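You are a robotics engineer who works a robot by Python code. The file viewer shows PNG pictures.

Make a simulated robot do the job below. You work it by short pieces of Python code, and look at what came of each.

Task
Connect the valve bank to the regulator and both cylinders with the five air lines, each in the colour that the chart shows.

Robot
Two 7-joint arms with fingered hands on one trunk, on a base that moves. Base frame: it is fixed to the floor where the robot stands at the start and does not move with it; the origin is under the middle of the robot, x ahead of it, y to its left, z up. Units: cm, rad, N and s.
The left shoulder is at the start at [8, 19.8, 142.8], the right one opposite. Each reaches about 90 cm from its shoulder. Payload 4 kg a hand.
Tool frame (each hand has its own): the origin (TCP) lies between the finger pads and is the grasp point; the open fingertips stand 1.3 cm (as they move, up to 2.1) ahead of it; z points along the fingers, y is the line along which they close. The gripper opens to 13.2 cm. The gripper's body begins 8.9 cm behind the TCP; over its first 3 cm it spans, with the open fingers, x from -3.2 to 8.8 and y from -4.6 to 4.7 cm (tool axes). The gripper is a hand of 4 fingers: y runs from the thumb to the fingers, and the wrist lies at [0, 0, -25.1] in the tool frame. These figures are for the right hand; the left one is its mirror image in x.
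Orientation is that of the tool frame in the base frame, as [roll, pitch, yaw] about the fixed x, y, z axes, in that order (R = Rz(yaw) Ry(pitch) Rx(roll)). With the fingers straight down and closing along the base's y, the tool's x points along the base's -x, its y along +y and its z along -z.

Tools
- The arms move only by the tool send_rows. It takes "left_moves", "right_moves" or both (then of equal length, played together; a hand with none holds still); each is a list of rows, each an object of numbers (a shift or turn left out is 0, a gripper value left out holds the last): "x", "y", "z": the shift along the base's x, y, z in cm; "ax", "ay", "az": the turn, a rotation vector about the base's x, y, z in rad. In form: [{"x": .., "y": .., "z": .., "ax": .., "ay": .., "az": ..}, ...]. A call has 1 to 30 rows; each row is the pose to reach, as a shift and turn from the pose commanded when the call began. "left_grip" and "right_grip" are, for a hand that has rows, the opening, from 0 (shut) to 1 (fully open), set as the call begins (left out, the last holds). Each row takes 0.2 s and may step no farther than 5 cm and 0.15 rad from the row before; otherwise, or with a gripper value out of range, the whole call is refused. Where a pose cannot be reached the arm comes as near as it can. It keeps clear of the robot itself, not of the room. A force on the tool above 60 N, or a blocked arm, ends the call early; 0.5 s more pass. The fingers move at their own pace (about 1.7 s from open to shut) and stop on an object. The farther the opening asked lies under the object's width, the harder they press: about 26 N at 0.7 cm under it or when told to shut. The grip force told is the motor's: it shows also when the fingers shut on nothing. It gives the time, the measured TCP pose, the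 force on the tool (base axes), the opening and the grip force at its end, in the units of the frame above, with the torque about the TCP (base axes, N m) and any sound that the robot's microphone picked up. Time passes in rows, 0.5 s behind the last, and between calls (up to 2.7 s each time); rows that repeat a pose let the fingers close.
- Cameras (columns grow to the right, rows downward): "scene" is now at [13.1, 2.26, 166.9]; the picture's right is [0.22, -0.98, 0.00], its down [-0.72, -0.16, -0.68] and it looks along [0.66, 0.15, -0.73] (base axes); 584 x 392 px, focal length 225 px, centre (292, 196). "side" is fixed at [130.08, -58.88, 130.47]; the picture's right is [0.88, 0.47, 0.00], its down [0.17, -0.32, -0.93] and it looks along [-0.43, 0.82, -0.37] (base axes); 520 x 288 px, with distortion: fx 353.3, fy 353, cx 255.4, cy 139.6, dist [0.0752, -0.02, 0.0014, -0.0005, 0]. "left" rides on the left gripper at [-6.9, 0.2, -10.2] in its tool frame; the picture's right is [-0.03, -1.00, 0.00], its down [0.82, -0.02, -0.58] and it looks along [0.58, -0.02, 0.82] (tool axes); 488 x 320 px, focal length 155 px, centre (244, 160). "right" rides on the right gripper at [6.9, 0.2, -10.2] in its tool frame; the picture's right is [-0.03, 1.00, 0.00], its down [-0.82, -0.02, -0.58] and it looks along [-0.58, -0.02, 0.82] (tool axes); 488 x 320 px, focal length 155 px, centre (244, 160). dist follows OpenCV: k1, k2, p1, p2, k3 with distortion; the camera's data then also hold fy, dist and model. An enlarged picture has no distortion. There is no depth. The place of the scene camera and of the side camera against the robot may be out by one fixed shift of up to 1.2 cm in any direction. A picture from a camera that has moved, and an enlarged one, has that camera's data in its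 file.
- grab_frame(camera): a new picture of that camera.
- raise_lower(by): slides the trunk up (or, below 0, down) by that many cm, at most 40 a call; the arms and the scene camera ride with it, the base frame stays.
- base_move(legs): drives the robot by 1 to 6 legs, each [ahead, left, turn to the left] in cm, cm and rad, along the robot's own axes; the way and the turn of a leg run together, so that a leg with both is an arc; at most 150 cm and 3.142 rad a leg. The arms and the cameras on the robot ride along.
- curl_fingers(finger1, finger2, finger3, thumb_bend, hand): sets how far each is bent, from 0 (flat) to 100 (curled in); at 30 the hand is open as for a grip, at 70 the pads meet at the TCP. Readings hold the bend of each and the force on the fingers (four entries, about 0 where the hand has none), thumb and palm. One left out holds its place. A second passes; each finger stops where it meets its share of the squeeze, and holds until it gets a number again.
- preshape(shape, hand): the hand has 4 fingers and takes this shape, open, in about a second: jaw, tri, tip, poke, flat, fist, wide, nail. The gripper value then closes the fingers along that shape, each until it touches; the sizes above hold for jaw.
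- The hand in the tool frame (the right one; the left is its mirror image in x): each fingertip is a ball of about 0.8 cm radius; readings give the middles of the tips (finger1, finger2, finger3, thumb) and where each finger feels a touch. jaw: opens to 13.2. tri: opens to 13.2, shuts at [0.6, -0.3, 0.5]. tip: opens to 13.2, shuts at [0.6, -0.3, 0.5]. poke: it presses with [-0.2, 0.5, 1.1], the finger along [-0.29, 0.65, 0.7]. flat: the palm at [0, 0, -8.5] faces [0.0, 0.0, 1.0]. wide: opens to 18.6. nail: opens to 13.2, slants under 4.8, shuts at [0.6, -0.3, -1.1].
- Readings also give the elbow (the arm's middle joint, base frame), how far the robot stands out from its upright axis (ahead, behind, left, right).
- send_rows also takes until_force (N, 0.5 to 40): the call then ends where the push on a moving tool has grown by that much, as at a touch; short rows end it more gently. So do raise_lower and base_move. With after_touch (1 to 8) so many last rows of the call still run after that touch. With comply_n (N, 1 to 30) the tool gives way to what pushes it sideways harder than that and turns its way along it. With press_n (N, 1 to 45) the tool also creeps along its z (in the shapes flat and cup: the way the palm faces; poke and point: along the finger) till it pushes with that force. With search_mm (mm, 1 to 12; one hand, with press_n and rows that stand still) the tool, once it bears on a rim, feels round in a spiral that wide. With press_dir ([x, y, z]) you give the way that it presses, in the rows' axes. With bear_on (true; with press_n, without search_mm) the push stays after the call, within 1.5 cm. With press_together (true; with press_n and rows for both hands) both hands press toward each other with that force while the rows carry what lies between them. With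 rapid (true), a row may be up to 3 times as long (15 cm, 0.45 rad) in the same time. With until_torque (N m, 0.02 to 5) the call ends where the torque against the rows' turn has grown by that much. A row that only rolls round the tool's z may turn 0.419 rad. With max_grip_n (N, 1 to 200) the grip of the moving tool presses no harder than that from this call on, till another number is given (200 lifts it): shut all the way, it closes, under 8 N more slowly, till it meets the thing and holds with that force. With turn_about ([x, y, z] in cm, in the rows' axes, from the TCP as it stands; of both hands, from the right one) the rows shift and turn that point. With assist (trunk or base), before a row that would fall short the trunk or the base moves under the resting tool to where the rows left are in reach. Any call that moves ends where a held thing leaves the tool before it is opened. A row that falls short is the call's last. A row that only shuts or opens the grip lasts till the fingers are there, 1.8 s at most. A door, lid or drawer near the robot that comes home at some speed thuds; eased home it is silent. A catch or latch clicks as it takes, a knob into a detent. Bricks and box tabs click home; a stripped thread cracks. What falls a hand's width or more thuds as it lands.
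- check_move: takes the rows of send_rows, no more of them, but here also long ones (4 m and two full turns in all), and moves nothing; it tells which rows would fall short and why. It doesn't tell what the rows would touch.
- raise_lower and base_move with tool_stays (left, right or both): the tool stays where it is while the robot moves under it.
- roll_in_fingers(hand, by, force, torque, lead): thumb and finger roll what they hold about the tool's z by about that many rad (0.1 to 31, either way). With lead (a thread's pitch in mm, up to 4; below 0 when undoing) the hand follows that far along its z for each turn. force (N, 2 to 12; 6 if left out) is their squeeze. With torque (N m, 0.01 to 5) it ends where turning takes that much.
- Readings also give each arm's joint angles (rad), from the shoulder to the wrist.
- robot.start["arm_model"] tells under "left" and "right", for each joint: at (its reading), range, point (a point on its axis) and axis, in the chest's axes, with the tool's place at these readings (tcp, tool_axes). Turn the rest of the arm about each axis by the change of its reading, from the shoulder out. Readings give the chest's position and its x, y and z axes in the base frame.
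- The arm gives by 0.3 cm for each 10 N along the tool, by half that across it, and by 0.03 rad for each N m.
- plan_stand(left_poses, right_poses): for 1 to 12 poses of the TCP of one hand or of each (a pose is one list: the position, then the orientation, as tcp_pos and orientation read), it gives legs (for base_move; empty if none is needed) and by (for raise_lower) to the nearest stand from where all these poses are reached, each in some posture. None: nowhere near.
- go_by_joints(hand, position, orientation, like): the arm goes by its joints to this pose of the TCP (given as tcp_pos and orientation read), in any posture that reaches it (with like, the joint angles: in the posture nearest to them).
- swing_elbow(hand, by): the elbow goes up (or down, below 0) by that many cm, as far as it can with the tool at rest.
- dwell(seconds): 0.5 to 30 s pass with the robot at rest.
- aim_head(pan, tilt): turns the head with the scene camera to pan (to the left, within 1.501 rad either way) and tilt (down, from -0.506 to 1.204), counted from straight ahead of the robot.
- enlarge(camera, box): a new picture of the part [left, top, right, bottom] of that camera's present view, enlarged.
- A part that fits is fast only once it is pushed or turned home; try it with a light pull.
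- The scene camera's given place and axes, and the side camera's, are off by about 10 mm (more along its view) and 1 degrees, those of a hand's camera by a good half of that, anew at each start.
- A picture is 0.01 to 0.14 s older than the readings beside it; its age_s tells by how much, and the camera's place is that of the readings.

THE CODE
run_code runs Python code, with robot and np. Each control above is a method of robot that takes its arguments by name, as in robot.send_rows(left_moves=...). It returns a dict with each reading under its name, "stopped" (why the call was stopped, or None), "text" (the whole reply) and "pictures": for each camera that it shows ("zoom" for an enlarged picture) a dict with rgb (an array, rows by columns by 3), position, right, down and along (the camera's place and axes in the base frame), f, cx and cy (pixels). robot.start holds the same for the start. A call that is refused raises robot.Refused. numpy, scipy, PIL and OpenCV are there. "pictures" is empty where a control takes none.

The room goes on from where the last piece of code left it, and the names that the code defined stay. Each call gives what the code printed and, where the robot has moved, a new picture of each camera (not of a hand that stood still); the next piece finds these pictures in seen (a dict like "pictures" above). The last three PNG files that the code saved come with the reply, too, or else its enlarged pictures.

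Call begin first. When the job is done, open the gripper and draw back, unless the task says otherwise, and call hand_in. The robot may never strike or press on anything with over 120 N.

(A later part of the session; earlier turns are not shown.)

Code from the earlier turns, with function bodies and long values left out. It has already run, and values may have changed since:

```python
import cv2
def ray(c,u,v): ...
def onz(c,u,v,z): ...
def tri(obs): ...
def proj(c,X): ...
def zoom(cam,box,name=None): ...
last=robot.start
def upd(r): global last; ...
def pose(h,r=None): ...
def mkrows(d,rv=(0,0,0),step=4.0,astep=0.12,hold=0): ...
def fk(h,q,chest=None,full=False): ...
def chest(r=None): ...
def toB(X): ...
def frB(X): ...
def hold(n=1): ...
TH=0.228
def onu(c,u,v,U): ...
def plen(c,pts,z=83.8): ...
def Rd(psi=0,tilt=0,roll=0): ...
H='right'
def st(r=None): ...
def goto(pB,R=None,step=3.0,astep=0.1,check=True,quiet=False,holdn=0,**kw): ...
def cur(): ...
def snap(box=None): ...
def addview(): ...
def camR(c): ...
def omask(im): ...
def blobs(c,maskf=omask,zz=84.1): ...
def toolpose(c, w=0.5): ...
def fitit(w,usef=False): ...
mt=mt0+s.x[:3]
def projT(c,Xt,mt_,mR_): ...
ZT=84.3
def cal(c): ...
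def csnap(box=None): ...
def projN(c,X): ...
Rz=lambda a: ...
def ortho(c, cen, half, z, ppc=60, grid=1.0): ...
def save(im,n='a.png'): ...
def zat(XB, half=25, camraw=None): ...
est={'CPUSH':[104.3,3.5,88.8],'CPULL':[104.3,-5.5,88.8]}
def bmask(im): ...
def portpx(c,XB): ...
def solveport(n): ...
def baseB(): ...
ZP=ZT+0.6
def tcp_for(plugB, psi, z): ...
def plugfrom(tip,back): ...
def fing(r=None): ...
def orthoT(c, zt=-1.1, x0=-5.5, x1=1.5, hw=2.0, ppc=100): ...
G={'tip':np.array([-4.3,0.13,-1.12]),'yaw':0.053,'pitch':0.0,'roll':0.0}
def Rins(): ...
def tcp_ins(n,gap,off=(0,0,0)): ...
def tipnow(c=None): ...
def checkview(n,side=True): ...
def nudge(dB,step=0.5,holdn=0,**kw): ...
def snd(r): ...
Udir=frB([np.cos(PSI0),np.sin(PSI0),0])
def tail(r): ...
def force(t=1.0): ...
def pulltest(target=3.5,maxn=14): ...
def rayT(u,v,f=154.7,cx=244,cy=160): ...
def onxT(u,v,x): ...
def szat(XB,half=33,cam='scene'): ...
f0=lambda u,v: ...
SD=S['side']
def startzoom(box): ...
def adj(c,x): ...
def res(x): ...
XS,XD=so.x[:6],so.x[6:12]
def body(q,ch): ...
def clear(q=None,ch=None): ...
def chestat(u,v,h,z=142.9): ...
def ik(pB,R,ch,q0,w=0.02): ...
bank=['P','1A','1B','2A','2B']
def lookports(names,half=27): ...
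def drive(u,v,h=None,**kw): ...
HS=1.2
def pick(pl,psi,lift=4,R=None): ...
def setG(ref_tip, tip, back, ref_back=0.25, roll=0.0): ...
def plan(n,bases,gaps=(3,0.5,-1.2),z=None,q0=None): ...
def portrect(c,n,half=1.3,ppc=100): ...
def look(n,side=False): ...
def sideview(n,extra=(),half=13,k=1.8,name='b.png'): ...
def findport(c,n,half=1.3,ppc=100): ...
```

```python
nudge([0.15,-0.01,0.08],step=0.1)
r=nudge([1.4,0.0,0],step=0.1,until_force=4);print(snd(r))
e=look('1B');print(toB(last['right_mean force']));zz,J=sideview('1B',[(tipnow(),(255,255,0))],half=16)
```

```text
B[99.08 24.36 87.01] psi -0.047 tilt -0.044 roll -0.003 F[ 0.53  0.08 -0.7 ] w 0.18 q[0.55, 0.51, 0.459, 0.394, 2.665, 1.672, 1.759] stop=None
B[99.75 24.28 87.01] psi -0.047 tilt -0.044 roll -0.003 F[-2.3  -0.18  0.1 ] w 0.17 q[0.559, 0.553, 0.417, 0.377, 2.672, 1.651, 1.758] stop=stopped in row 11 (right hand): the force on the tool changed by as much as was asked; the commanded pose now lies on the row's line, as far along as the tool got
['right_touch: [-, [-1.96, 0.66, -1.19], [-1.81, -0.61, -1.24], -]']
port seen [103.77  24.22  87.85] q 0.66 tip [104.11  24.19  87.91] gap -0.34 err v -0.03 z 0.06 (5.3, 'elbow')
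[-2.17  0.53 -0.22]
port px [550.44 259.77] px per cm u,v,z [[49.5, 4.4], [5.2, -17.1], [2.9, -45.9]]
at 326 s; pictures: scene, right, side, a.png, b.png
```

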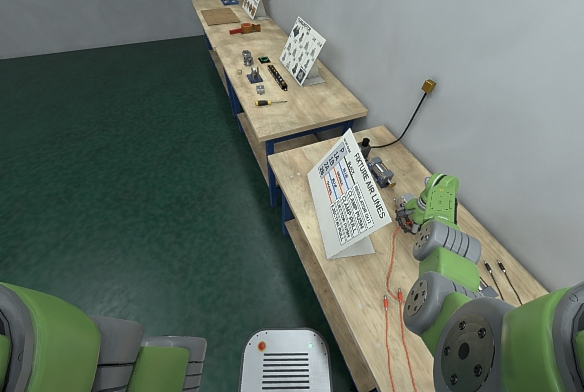

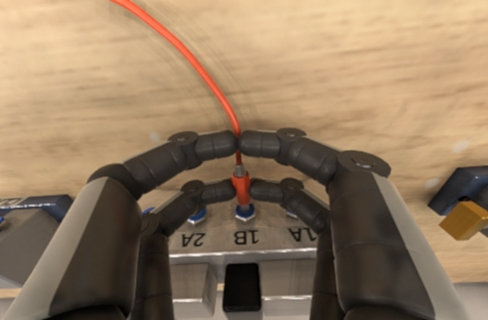

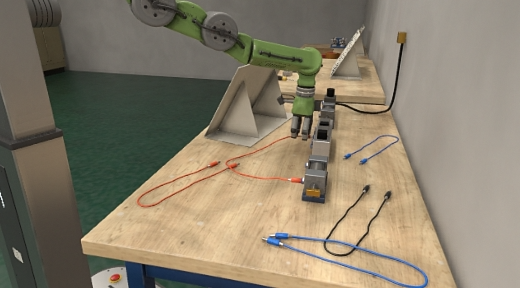

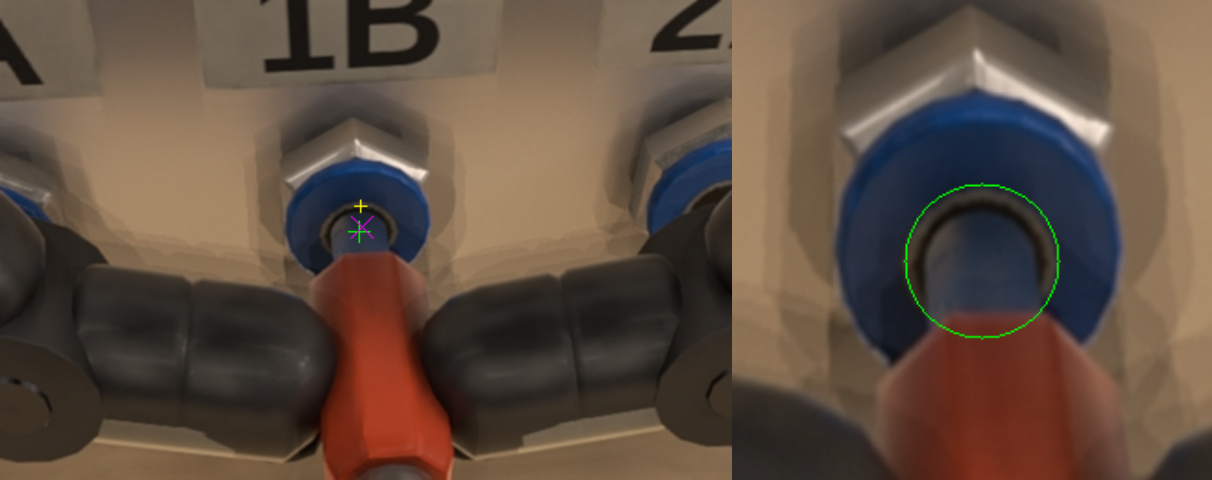

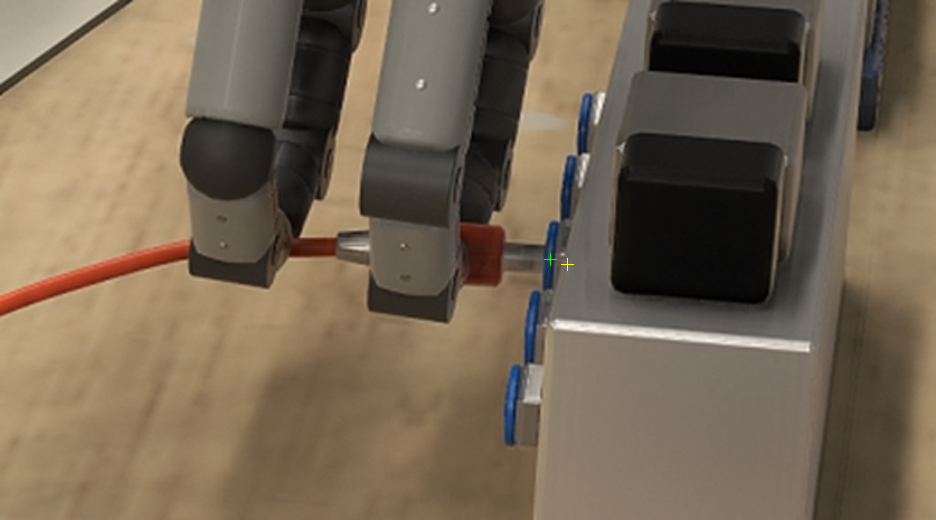

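```python
def heard(r): return [l for l in r['text'].split('\n') if l.startswith('heard')]
def press(n,rows=10,**kw):
    r=upd(robot.send_rows(right_moves=hold(rows),press_n=n,press_dir=[float(x) for x in Udir],**kw));print('press',n,st(),heard(r),'tip',tipnow());return r
def grip(n): upd(robot.send_rows(right_moves=hold(4),right_grip=0.0,max_grip_n=n));print(fing())
grip(16);press(8,6);grip(24);r=press(18)
c=csnap([204,150,284,240]);save(orthoT(c,-1.0));zz,J=sideview('1B',half=16)
```

```text
tips[[1.82, 0.57, -0.93], [-1.84, 1.19, -1.19], [-1.86, -1.1, -1.17], [1.91, -0.83, -1.01]] ff[0.0, 12.9, 12.8, 0.0, 0.1, 0.1] gf 16.5 w 0.15
press 8 B[100.07  24.32  87.09] psi -0.050 tilt -0.045 roll -0.002 F[-5.94 -0.37 -1.4 ] w 0.15 q[0.562, 0.586, 0.386, 0.363, 2.679, 1.639, 1.759] stop=None [] tip [104.44  24.24  87.97]
tips[[1.82, 0.57, -0.93], [-1.84, 1.19, -1.19], [-1.86, -1.1, -1.17], [1.91, -0.83, -1.01]] ff[0.1, 19.4, 20.1, 0.1, 0.0, 0.0] gf 24.4 w 0.08
press 18 B[100.77  24.39  87.18] psi -0.050 tilt -0.045 roll -0.004 F[-18.7   -0.07   3.8 ] w 0.08 q[0.572, 0.681, 0.29, 0.326, 2.698, 1.593, 1.768] stop=None ['heard: snap'] tip [105.15  24.31  88.06]
port px [550.44 259.77] px per cm u,v,z [[49.5, 4.4], [5.2, -17.1], [2.9, -45.9]]
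at 331 s; pictures: scene, right, side, a.png, b.png
```

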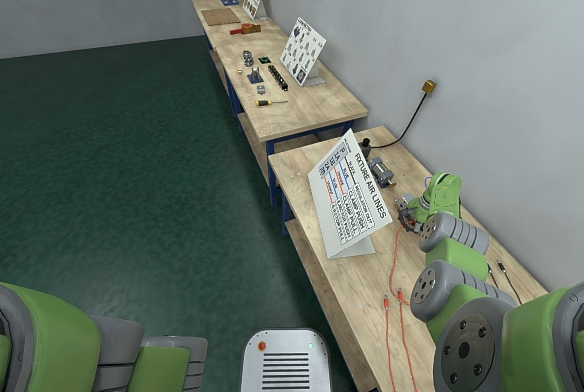

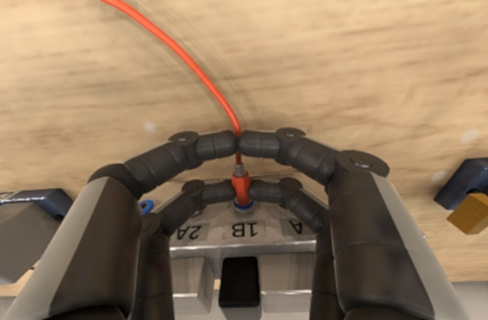

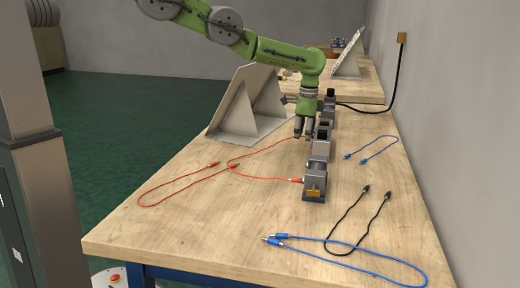

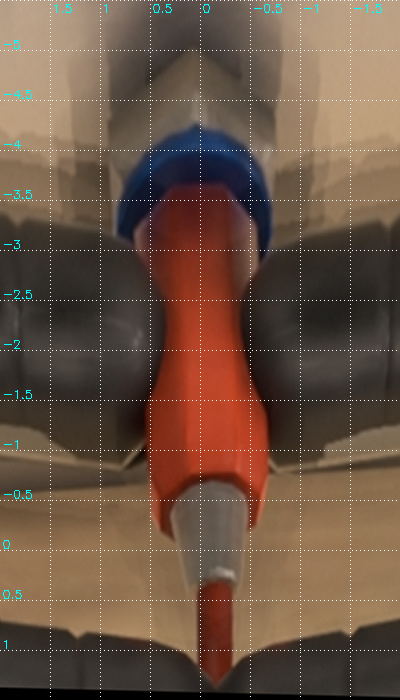

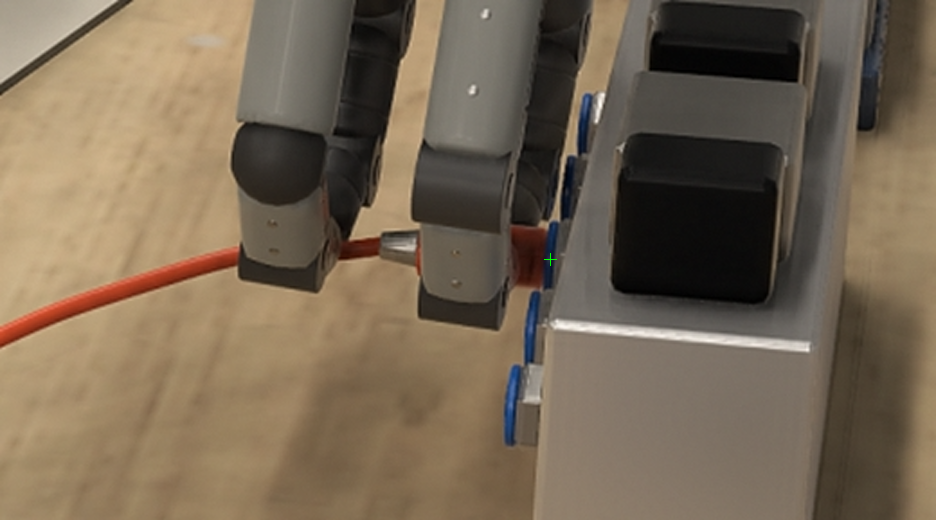

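```python
def release(up=(-0.3,0,6),g=0.17):
    ok=pulltest()
    if not ok: print('NOT HOLDING');return False
    nudge([0.2,0,0])
    upd(robot.send_rows(right_moves=hold(5),right_grip=g));print(st(),fing())
    nudge(up,step=1);return True
if release():
    zz,J=sideview('1B',half=16)
    goto([97,18,97],Rd(0));print(clear())
    drive(36.3,-48,HS)
    goto([97,-20,96],Rd(0),right_grip=0.6)
    upd(robot.dwell(seconds=0.5))
    c=zat([101,-23,ZP],70);save(ortho(c,[102,-23],7,ZP,45))
```

```text
pull [(-0.03, -14.6), (-0.06, -10.0), (-0.03, -5.6), (-0.05, -2.0), (-0.06, 0.8), (-0.08, 3.4), (-0.12, 5.9)] [ 5.93 -0.   -2.27]
B[100.66  24.32  87.11] psi -0.048 tilt -0.044 roll 0.000 F[ 3.67 -0.13 -0.2 ] w 0.07 q[0.567, 0.616, 0.356, 0.356, 2.684, 1.628, 1.758] stop=None
B[100.53  24.35  87.15] psi -0.048 tilt -0.046 roll 0.001 F[0.43 0.52 0.2 ] w 2.34 q[0.565, 0.609, 0.363, 0.358, 2.683, 1.63, 1.758] stop=None tips[[1.81, 2.05, -1.04], [-1.75, 1.95, -1.01], [-1.78, -1.92, -1.15], [1.91, -1.84, -1.11]] ff[0.1, 0.0, 0.0, 0.0, 0.0, 0.0] gf 0.1 w 2.34
B[100.23  24.28  93.19] psi -0.048 tilt -0.046 roll 0.003 F[-0.26 -0.25 -0.1 ] w 2.34 q[0.564, 0.433, 0.656, 0.436, 2.564, 1.892, 1.648] stop=None
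port px [550.44 259.77] px per cm u,v,z [[49.5, 4.4], [5.2, -17.1], [2.9, -45.9]]
B[96.72 18.19 96.87] psi 0.001 tilt 0.005 roll -0.003 F[-0.13  0.75  0.  ] w 2.34 q[0.607, -0.031, 1.114, 0.616, 2.426, 2.093, 1.449] stop=None
(7.3, 'cam')
base [ 36.03 -48.72   1.2 ] None B[ 95.75 -21.99  96.92] psi -0.000 tilt 0.003 roll -0.007 F[-0.01 -0.92  0.8 ] w 2.34 q[0.607, -0.03, 1.114, 0.614, 2.424, 2.094, 1.447] stop=None
B[ 96.91 -20.13  96.17] psi -0.001 tilt 0.004 roll 0.004 F[-0.64  0.35 -0.1 ] w 7.86 q[0.586, 0.084, 1.007, 0.574, 2.459, 2.039, 1.499] stop=None
at 347 s; pictures: scene, right, left, side, b.png, a.png
```

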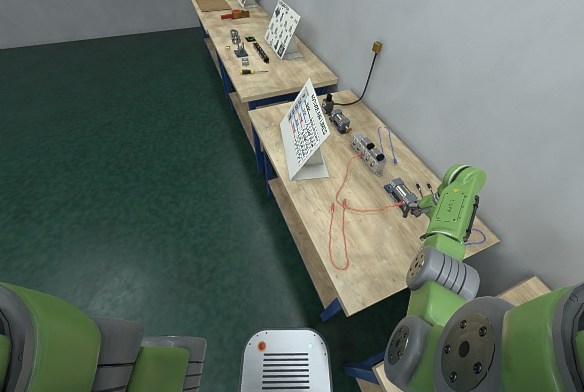

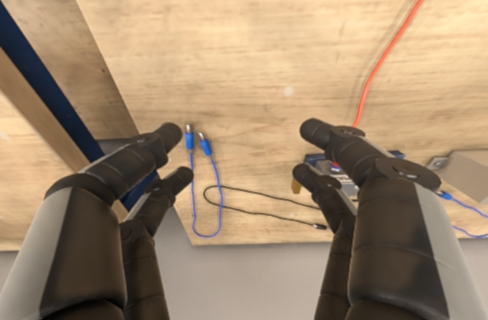

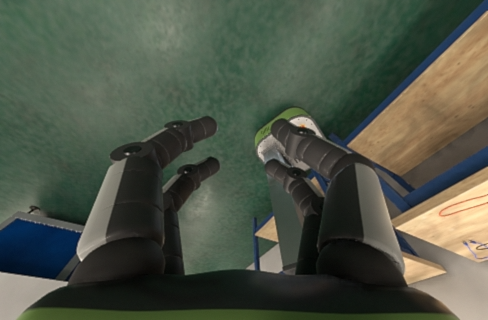

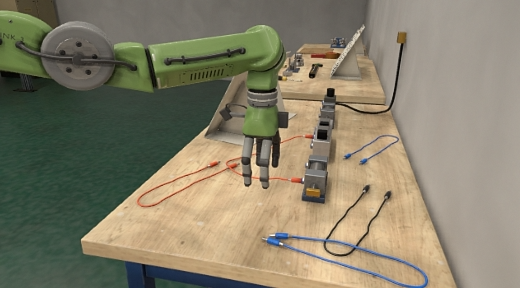

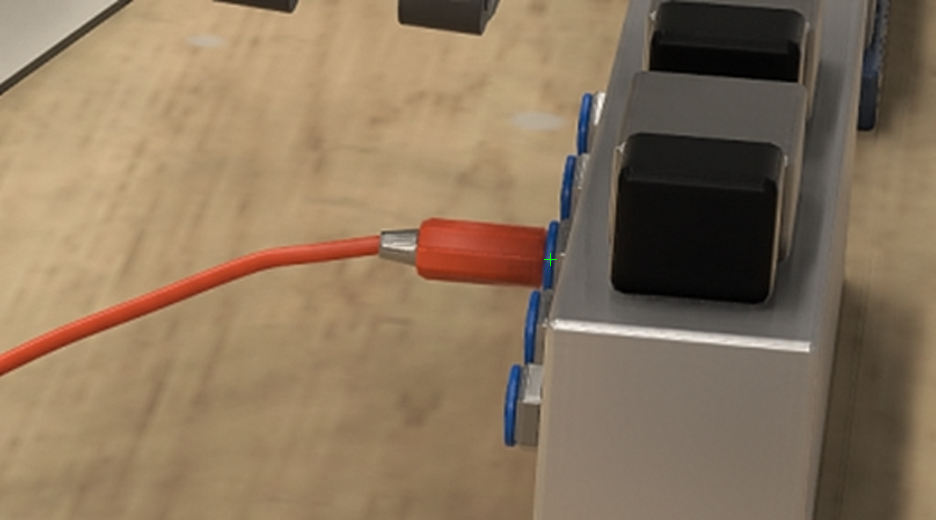

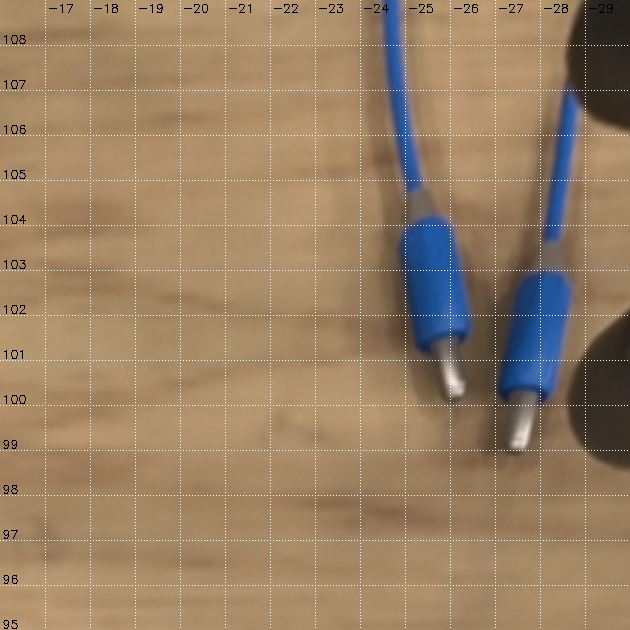

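```python
cfull=csnap();print('edge',toB(onz(cfull,110,107,ZT)),toB(onz(cfull,197,251,ZT)))
upd(robot.preshape(shape='jaw',hand=H))
goto([103,-24,94],Rd(np.pi/2),right_grip=0.0)
upd(robot.send_rows(right_moves=hold(4)))
goto([104.6,-25.1,88],Rd(np.pi/2),step=1.5)
upd(robot.dwell(seconds=0.5));print(fing())
c=csnap([174,90,314,200]);im=ortho(c,[103,-25.5],5,ZP,60)
p,R=pose(H)
for t in last['right_fingertips']:
    b=toB(p+R.apply(t));cv2.circle(im,(int((-25.5+5-b[1])*60),int((108-b[0])*60)),48,(0,255,0),1)
save(im)
```

```text
edge [ 96.51 -37.43  84.3 ] [136.72 -34.07  84.3 ]
B[102.99 -23.97  94.1 ] psi 1.568 tilt -0.007 roll 0.004 F[ 0.83 -0.4   0.1 ] w 1.65 q[0.712, 0.304, 0.923, 0.283, 2.559, 1.836, -0.091] stop=None
B[104.85 -25.32  87.9 ] psi 1.575 tilt 0.001 roll 0.004 F[ 0.14  0.58 -0.9 ] w 0.0 q[0.752, 0.468, 0.616, 0.267, 2.66, 1.618, -0.042] stop=None
tips[[1.77, 0.64, 0.36], [-1.74, 0.51, 0.49], [-1.8, -0.41, 0.56], [1.96, -0.28, 0.47]] ff[0.0, 0.0, 0.0, 0.0, 0.1, 0.0] gf 23.9 w 0.0
at 355 s; pictures: scene, right, side, a.png
```

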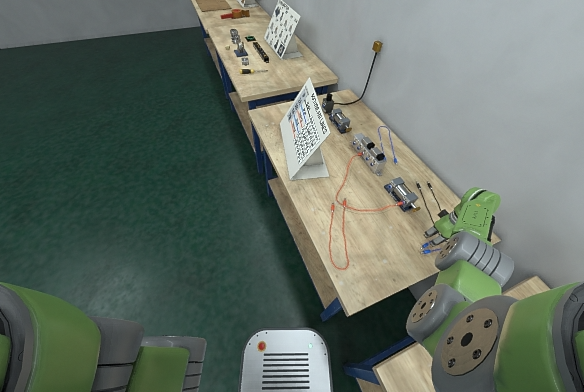

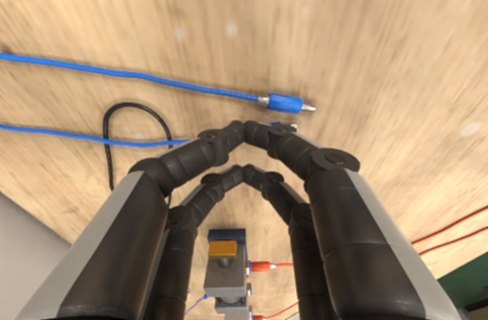

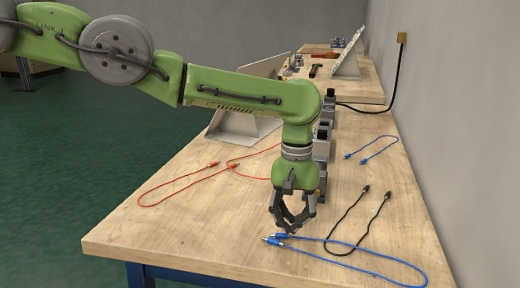

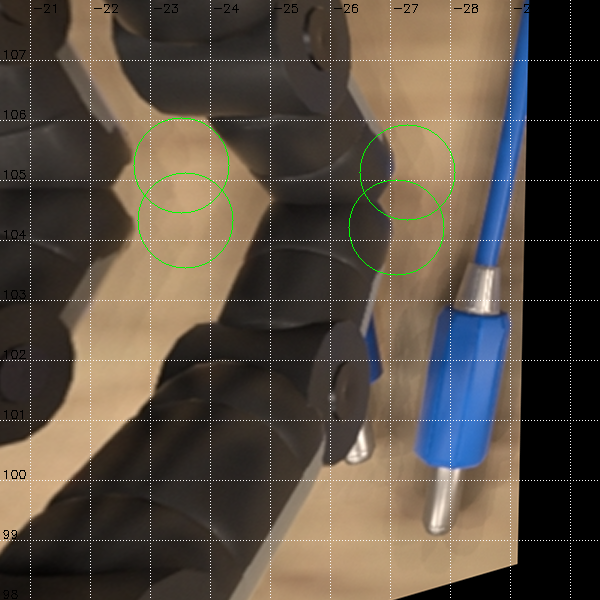

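```python
nudge([-0.4,0,-2.15],step=0.4,until_force=2)
nudge([-2.5,5.5,0],step=0.4,until_force=3)
nudge([0,-0.6,0]);nudge([0,0,6],step=1.5)
upd(robot.preshape(shape='nail',hand=H))
upd(robot.send_rows(right_moves=hold(1),right_grip=0.18))
goto([104,-23,92],Rd(2.6))
upd(robot.dwell(seconds=0.5))
c=zat([101,-23,ZP],70);save(ortho(c,[102,-23],7,ZP,45))
```

```text
B[104.35 -25.38  85.82] psi 1.575 tilt 0.001 roll 0.003 F[-0.38 -0.73  0.1 ] w 0.0 q[0.749, 0.492, 0.536, 0.272, 2.686, 1.552, -0.012] stop=None
B[101.61 -19.68  85.69] psi 1.575 tilt 0.001 roll 0.003 F[ 0.07 -0.12 -0.4 ] w 0.0 q[0.63, 0.534, 0.478, 0.284, 2.69, 1.546, 0.11] stop=None
B[101.67 -20.21  85.82] psi 1.574 tilt 0.001 roll -0.001 F[ 0.04  0.61 -0.4 ] w 0.0 q[0.642, 0.503, 0.511, 0.295, 2.684, 1.559, 0.091] stop=None
B[101.64 -20.22  91.91] psi 1.574 tilt 0.003 roll -0.005 F[ 0.28 -0.99 -0.4 ] w 0.0 q[0.641, 0.36, 0.78, 0.339, 2.59, 1.777, 0.002] stop=None
B[104.21 -23.07  91.75] psi 2.603 tilt -0.000 roll 0.003 F[ 0.32 -0.38 -0.2 ] w 2.36 q[0.707, 0.415, 0.785, 0.244, 2.606, 1.74, -1.077] stop=None
at 369 s; pictures: scene, right, side, a.png
```

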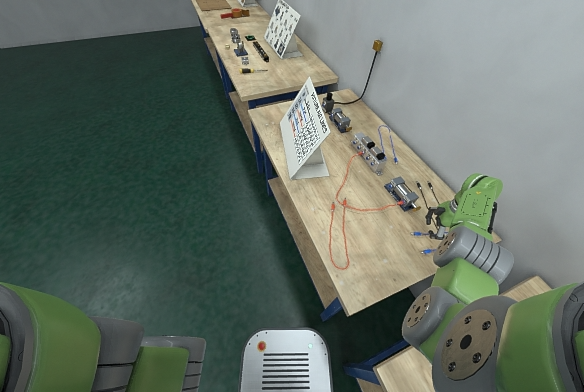

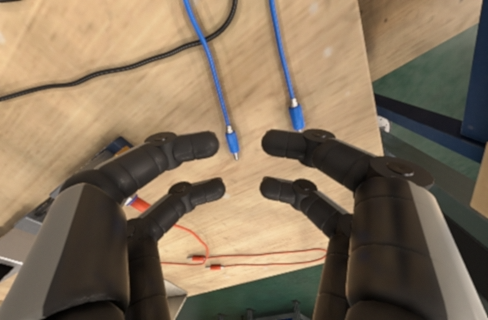

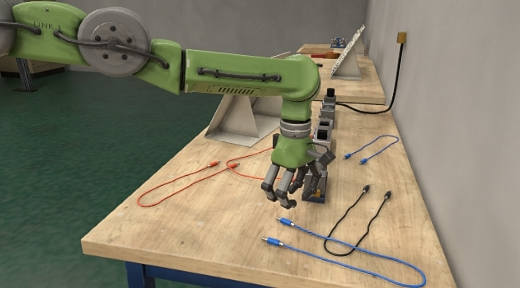

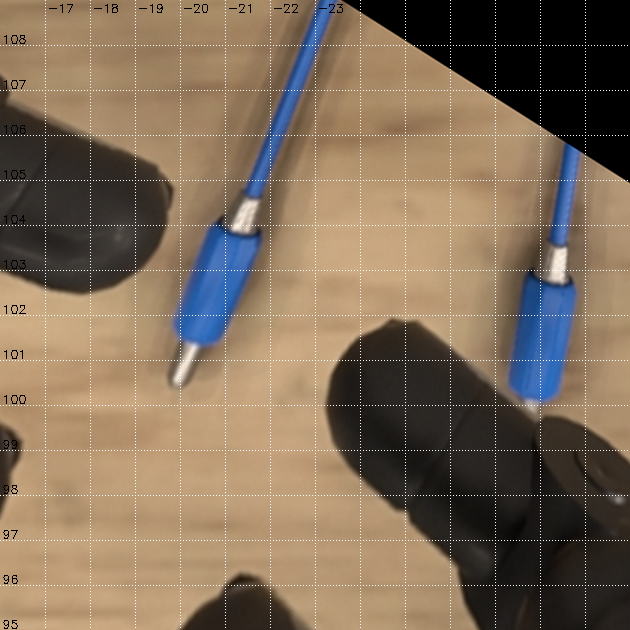

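```python
def hover(tip,back,z=88.5,wrap=0):
    pl,psi=plugfrom(tip,back);psi+=wrap*2*np.pi;print(pl,psi)
    goto(tcp_for(pl,psi,z),Rd(psi));upd(robot.dwell(seconds=0.5))
    c=zat([pl[0],pl[1],ZP],45);save(ortho(c,np.round(pl),3.5,ZP,80));return c
c=hover((100.4,-19.85),(104.65,-21.65))
```

```text
[102.76 -20.85] 2.7409682667204716
B[104.51 -21.62  88.9 ] psi 2.742 tilt 0.001 roll 0.004 F[ 0.72 -0.89 -0.3 ] w 2.36 q[0.688, 0.525, 0.609, 0.25, 2.641, 1.663, -1.164] stop=None
at 371 s; pictures: scene, right, side, a.png
```

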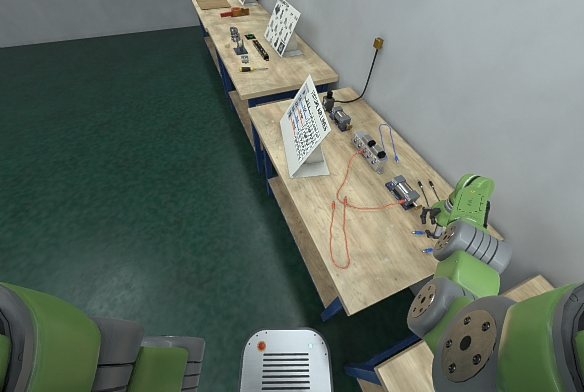

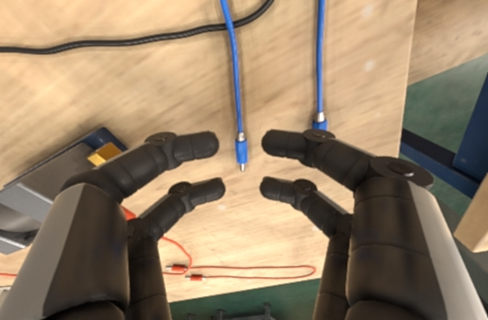

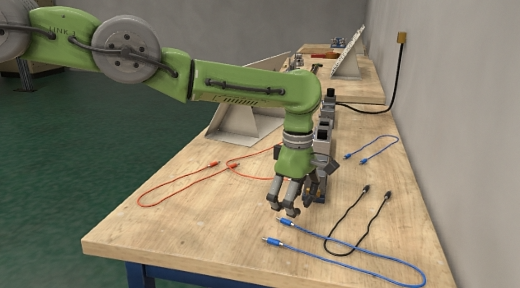

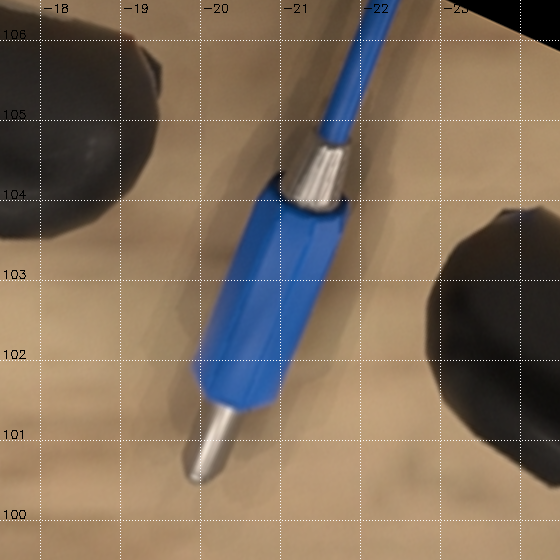

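```python
print(last['chest position'])
pl,psi=plugfrom((100.47,-19.95),(104.8,-21.68));print(pl,psi)
drive(36.3,-38,HS,tool_stays='right')
cg0,cg1=pick(pl,psi)
```

```text
[45.62, -39.03, 141.63]
[102.87 -20.91] 2.7614845241664496
base [ 35.51 -37.85   1.2 ] None B[104.32 -21.92  88.9 ] psi 2.743 tilt 0.001 roll 0.003 F[-0.68  0.16 -1.3 ] w 2.36 q[0.88, 0.197, 0.92, 0.344, 2.595, 1.765, -1.398] stop=None
B[104.6  -21.44  83.71] psi 2.765 tilt 0.002 roll -0.003 F[ 0.11  0.49 -0.2 ] w 2.4 q[0.876, 0.319, 0.691, 0.321, 2.674, 1.588, -1.34] stop=stopped in row 10 (right hand): the force on the tool changed by as much as was asked; the commanded pose now lies on the row's line, as far along as the tool got
tips[[1.8, 0.61, -0.98], [-1.82, 1.28, -1.07], [-1.81, -1.11, -1.07], [1.95, -0.74, -0.98]] ff[2.7, 4.5, 4.8, 0.1, 0.1, 0.0] gf 5.0 w 0.15 [[1.8, 0.49, -0.25], [-1.94, 0.55, -1.12], [-1.75, -0.66, -1.09], None]
B[104.51 -21.55  87.75] psi 2.764 tilt 0.003 roll 0.007 F[ 0.82  0.01 -0.3 ] w 0.19 q[0.873, 0.236, 0.85, 0.347, 2.608, 1.728, -1.393] stop=None
tips[[1.8, 0.61, -0.98], [-1.82, 1.28, -1.07], [-1.81, -1.11, -1.07], [1.9, -0.83, -1.09]] ff[0.1, 8.3, 8.8, 0.1, 0.0, 0.0] gf 10.5 w 0.09 [None, [-1.95, 0.55, -1.04], [-1.79, -0.59, -1.15], None]
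at 384 s; pictures: scene, right, left, side, a.png
```

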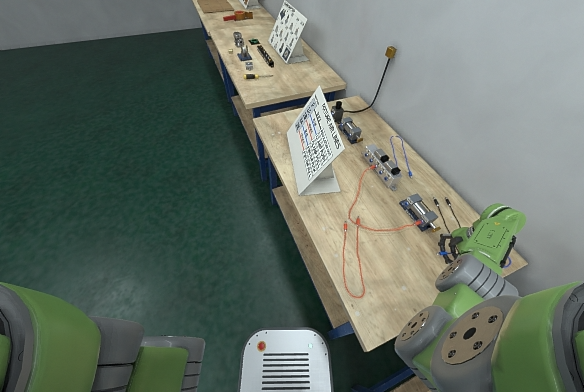

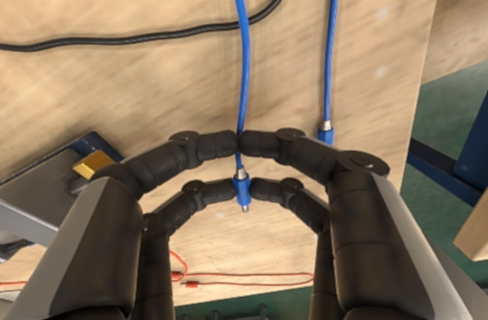

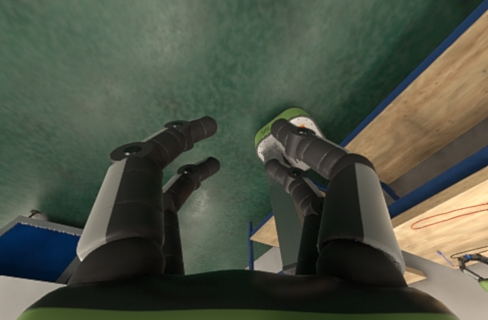

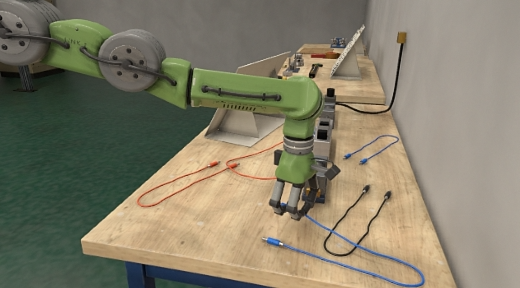

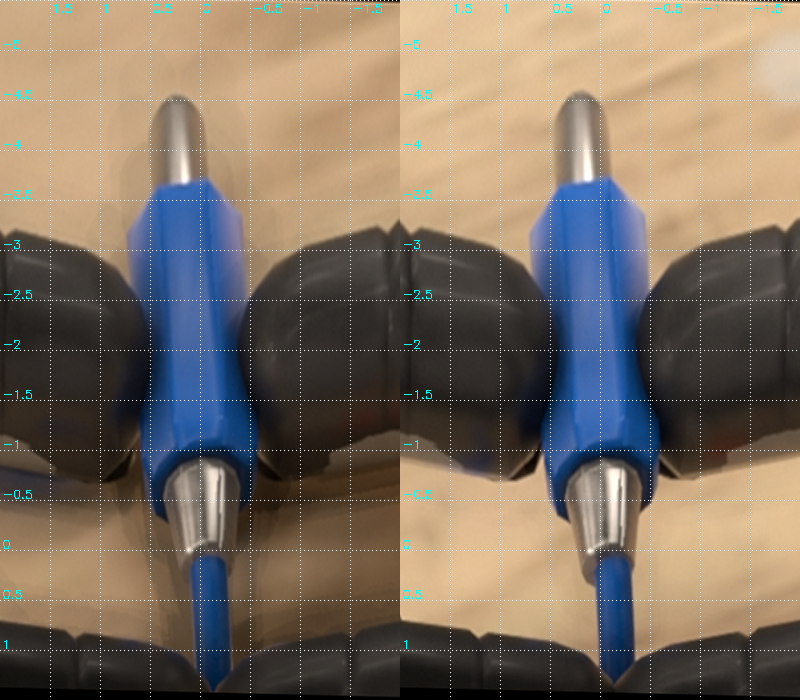

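```python
def setG(ref_tip,tip,back,ref_back=0.25,roll=0.0):
    xt=ref_tip+0.10;dz=(tip[0]-ref_tip)/1.38;dzb=(back[0]-ref_back)/0.76
    zt=-0.92+dz;yt=mt[1]+(tip[1]-mt[1])*(zt-mt[2])/(-1-mt[2])
    G.update(tip=np.array([xt,yt,zt]),yaw=(tip[1]-back[1])/(back[0]-tip[0]),pitch=float(np.clip((dzb-dz)/4.5,-0.2,0.2)),roll=roll);print(G)
goto([98,-20,93],Rd(2.5))
goto([90,-14,94],Rd(1.8))
goto([90,-4,94],Rd(0.9))
drive(36.3,-26,HS,tool_stays='right')
goto([95,2,90],Rd(0))
upd(robot.dwell(seconds=0.5));print(fing(),last.get('right_touch'))
c1=csnap([204,150,284,220]);save(np.hstack([orthoT(cg0,-1.0),orthoT(c1,-1.0)]))
```

```text
B[ 97.94 -20.11  92.9 ] psi 2.495 tilt -0.002 roll -0.008 F[0.17 0.27 0.2 ] w 0.09 q[0.796, -0.171, 1.23, 0.569, 2.492, 1.983, -1.173] stop=None
B[ 89.99 -13.92  94.11] psi 1.804 tilt -0.002 roll -0.001 F[-0.38 -0.32 -0.2 ] w 0.08 q[0.578, -0.34, 1.253, 0.806, 2.407, 2.128, -0.34] stop=None
B[89.93 -3.99 93.62] psi 0.902 tilt -0.001 roll -0.002 F[-0.68  0.16 -0.4 ] w 0.07 q[0.405, 0.028, 0.93, 0.749, 2.417, 2.11, 0.742] stop=None
base [ 36.9  -26.51   1.2 ] None B[89.93 -4.19 93.73] psi 0.898 tilt -0.001 roll 0.009 F[ 0.23  0.56 -0.2 ] w 0.07 q[0.614, -0.37, 1.141, 0.988, 2.374, 2.199, 0.487] stop=None
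B[95.01  1.99 90.  ] psi -0.000 tilt 0.001 roll -0.001 F[-0.42  0.41 -0.2 ] w 0.07 q[0.557, 0.073, 0.728, 0.864, 2.454, 2.046, 1.527] stop=None
tips[[1.8, 0.61, -0.98], [-1.81, 1.12, -1.09], [-1.81, -1.11, -1.07], [1.93, -0.79, -0.97]] ff[0.0, 8.1, 8.9, 0.0, 0.0, 0.1] gf 10.4 w 0.07 [None, [-1.96, 0.59, -0.79], [-1.63, -0.52, -0.78], None]
at 399 s; pictures: scene, right, left, side, a.png
```

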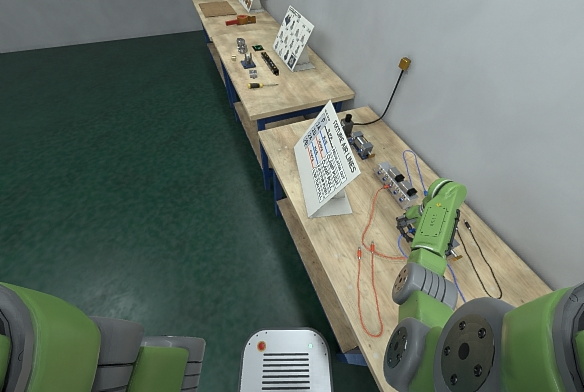

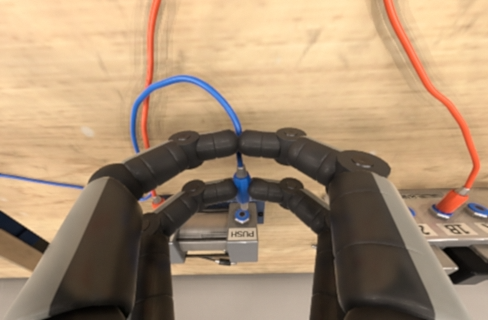

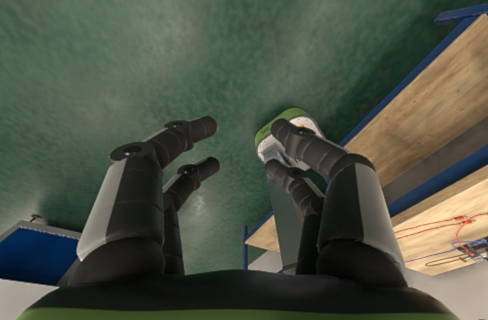

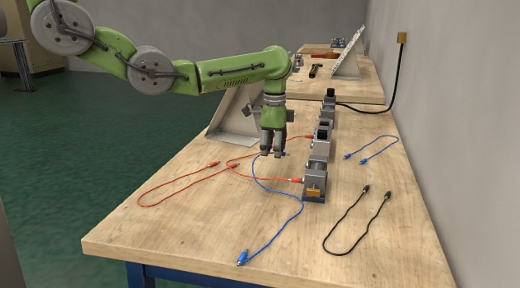

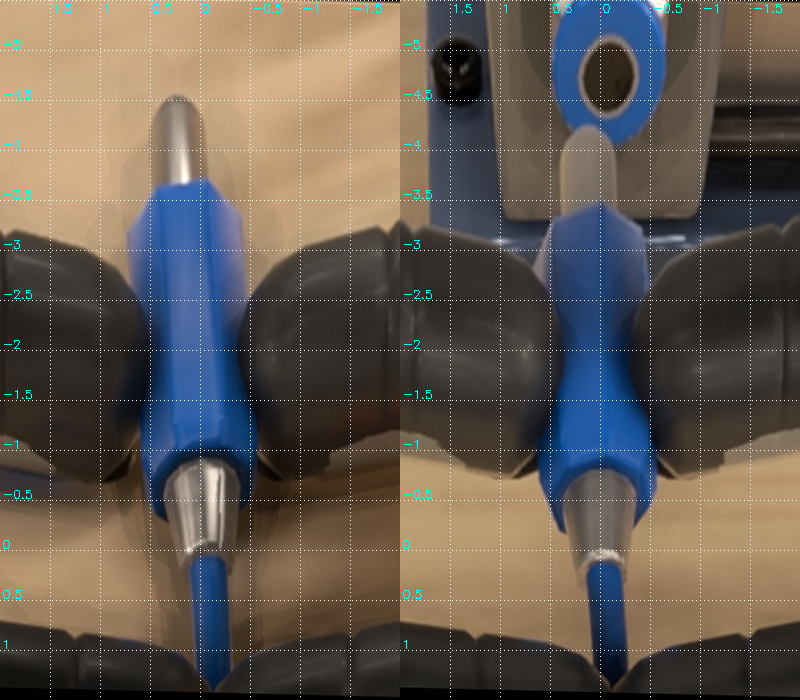

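```python
setG(-4.55,(-4.26,0.12),(0.12,-0.04),ref_back=0.07)
goto(tcp_ins('CPUSH',2.5),Rins(),step=1.0)
goto(tcp_ins('CPUSH',0.6),Rins(),step=0.4)
e=look('CPUSH');zz,J=sideview('CPUSH',[(tipnow(),(255,255,0))],half=18)
```

```text
{'tip': array([-4.45,  0.11, -0.71]), 'yaw': 0.03652968036529681, 'pitch': -0.03207898974489365, 'roll': 0.0}
B[97.25  1.94 86.83] psi -0.034 tilt 0.034 roll 0.000 F[-0.1   0.43 -0.3 ] w 0.07 q[0.576, 0.169, 0.592, 0.813, 2.524, 1.874, 1.632] stop=None
B[99.11  1.72 87.18] psi -0.024 tilt 0.033 roll -0.003 F[0.34 0.13 0.1 ] w 0.07 q[0.602, 0.239, 0.559, 0.763, 2.532, 1.857, 1.607] stop=None
port seen [104.1    1.8   87.89] q 0.84 tip [103.49   1.72  88.04] gap 0.61 err v -0.08 z 0.14 (17.5, 'f1')
port px [542.34 261.25] px per cm u,v,z [[52.9, 5.8], [6.6, -22.3], [2.7, -47.7]]
at 403 s; pictures: scene, right, side, a.png, b.png
```

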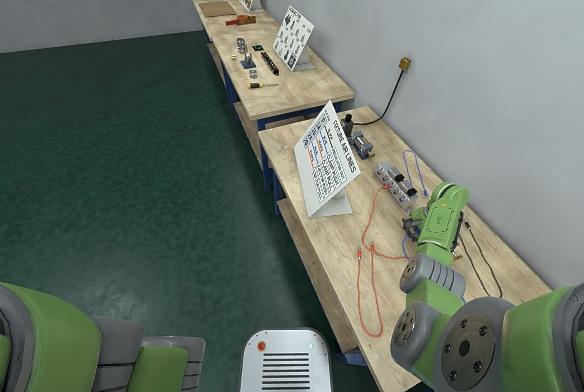

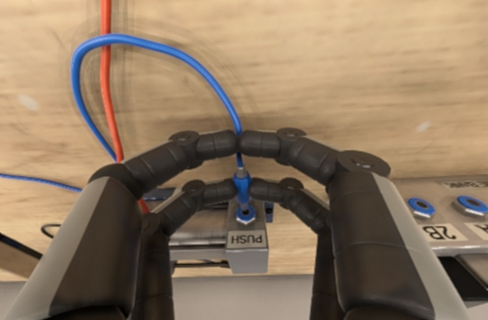

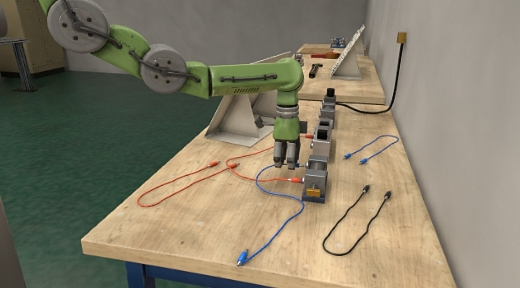

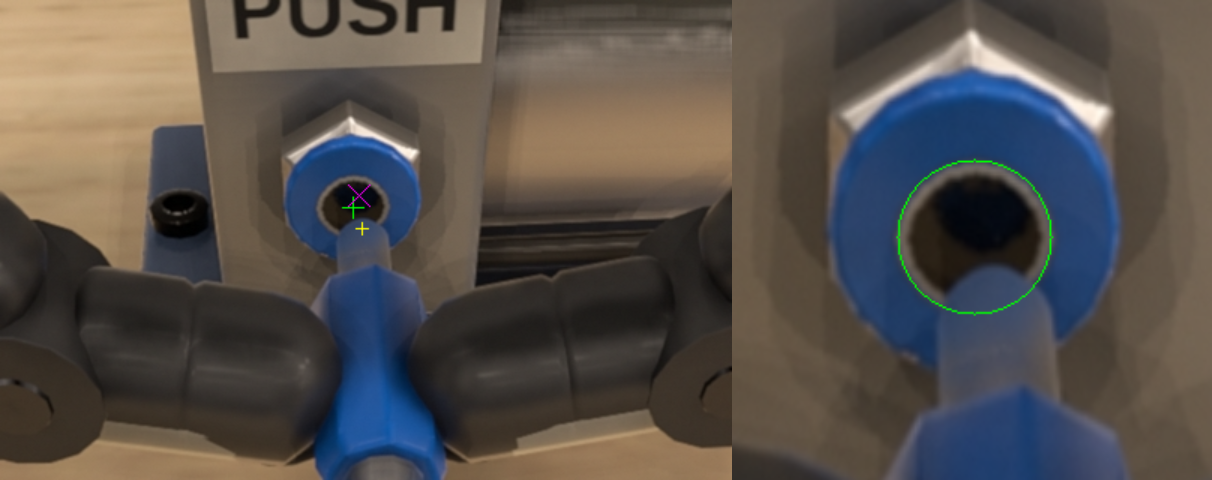

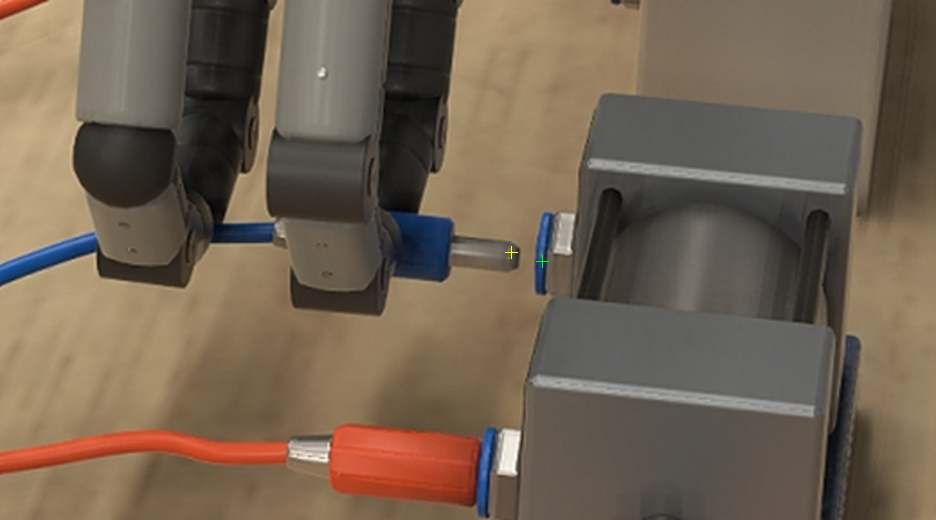

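```python
G['tip']+=np.array([-0.15,0,0.1]);est['CPUSH']=est['CPUSH']+np.array([-0.1,0,0.08])
nudge([-0.5,0.08,0.07],step=0.25);nudge([0.55,0,0],step=0.15)
e=look('CPUSH')
r=nudge([1.4,-e[1]*0,0],step=0.1,until_force=4)
e=look('CPUSH');print(toB(last['right_mean force']));zz,J=sideview('CPUSH',[(tipnow(),(255,255,0))],half=18)
```

```text
B[98.64  1.83 87.13] psi -0.024 tilt 0.033 roll -0.003 F[ 0.27 -0.17 -0.5 ] w 0.07 q[0.595, 0.223, 0.567, 0.775, 2.527, 1.866, 1.609] stop=None
B[99.29  1.82 87.19] psi -0.023 tilt 0.033 roll -0.003 F[0.26 0.25 0.1 ] w 0.07 q[0.602, 0.248, 0.553, 0.757, 2.532, 1.857, 1.607] stop=None
port seen [104.     1.76  87.94] q 0.82 tip [103.83   1.81  88.02] gap 0.17 err v 0.05 z 0.08 (17.4, 'f1')
B[99.87  1.94 87.38] psi -0.024 tilt 0.034 roll -0.003 F[-0.31 -0.44 -0.5 ] w 0.06 q[0.609, 0.278, 0.534, 0.738, 2.539, 1.841, 1.607] stop=stopped in row 11 (right hand): the force on the tool changed by as much as was asked; the commanded pose now lies on the row's line, as far along as the tool got
port seen [104.     1.83  88.06] q 0.82 tip [104.52   1.87  88.1 ] gap -0.52 err v 0.05 z 0.03 (18.1, 'f1')
[-0.86  0.28  0.37]
port px [541.41 260.46] px per cm u,v,z [[52.9, 5.8], [6.6, -22.2], [2.6, -47.8]]
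at 409 s; pictures: scene, right, side, a.png, b.png
```

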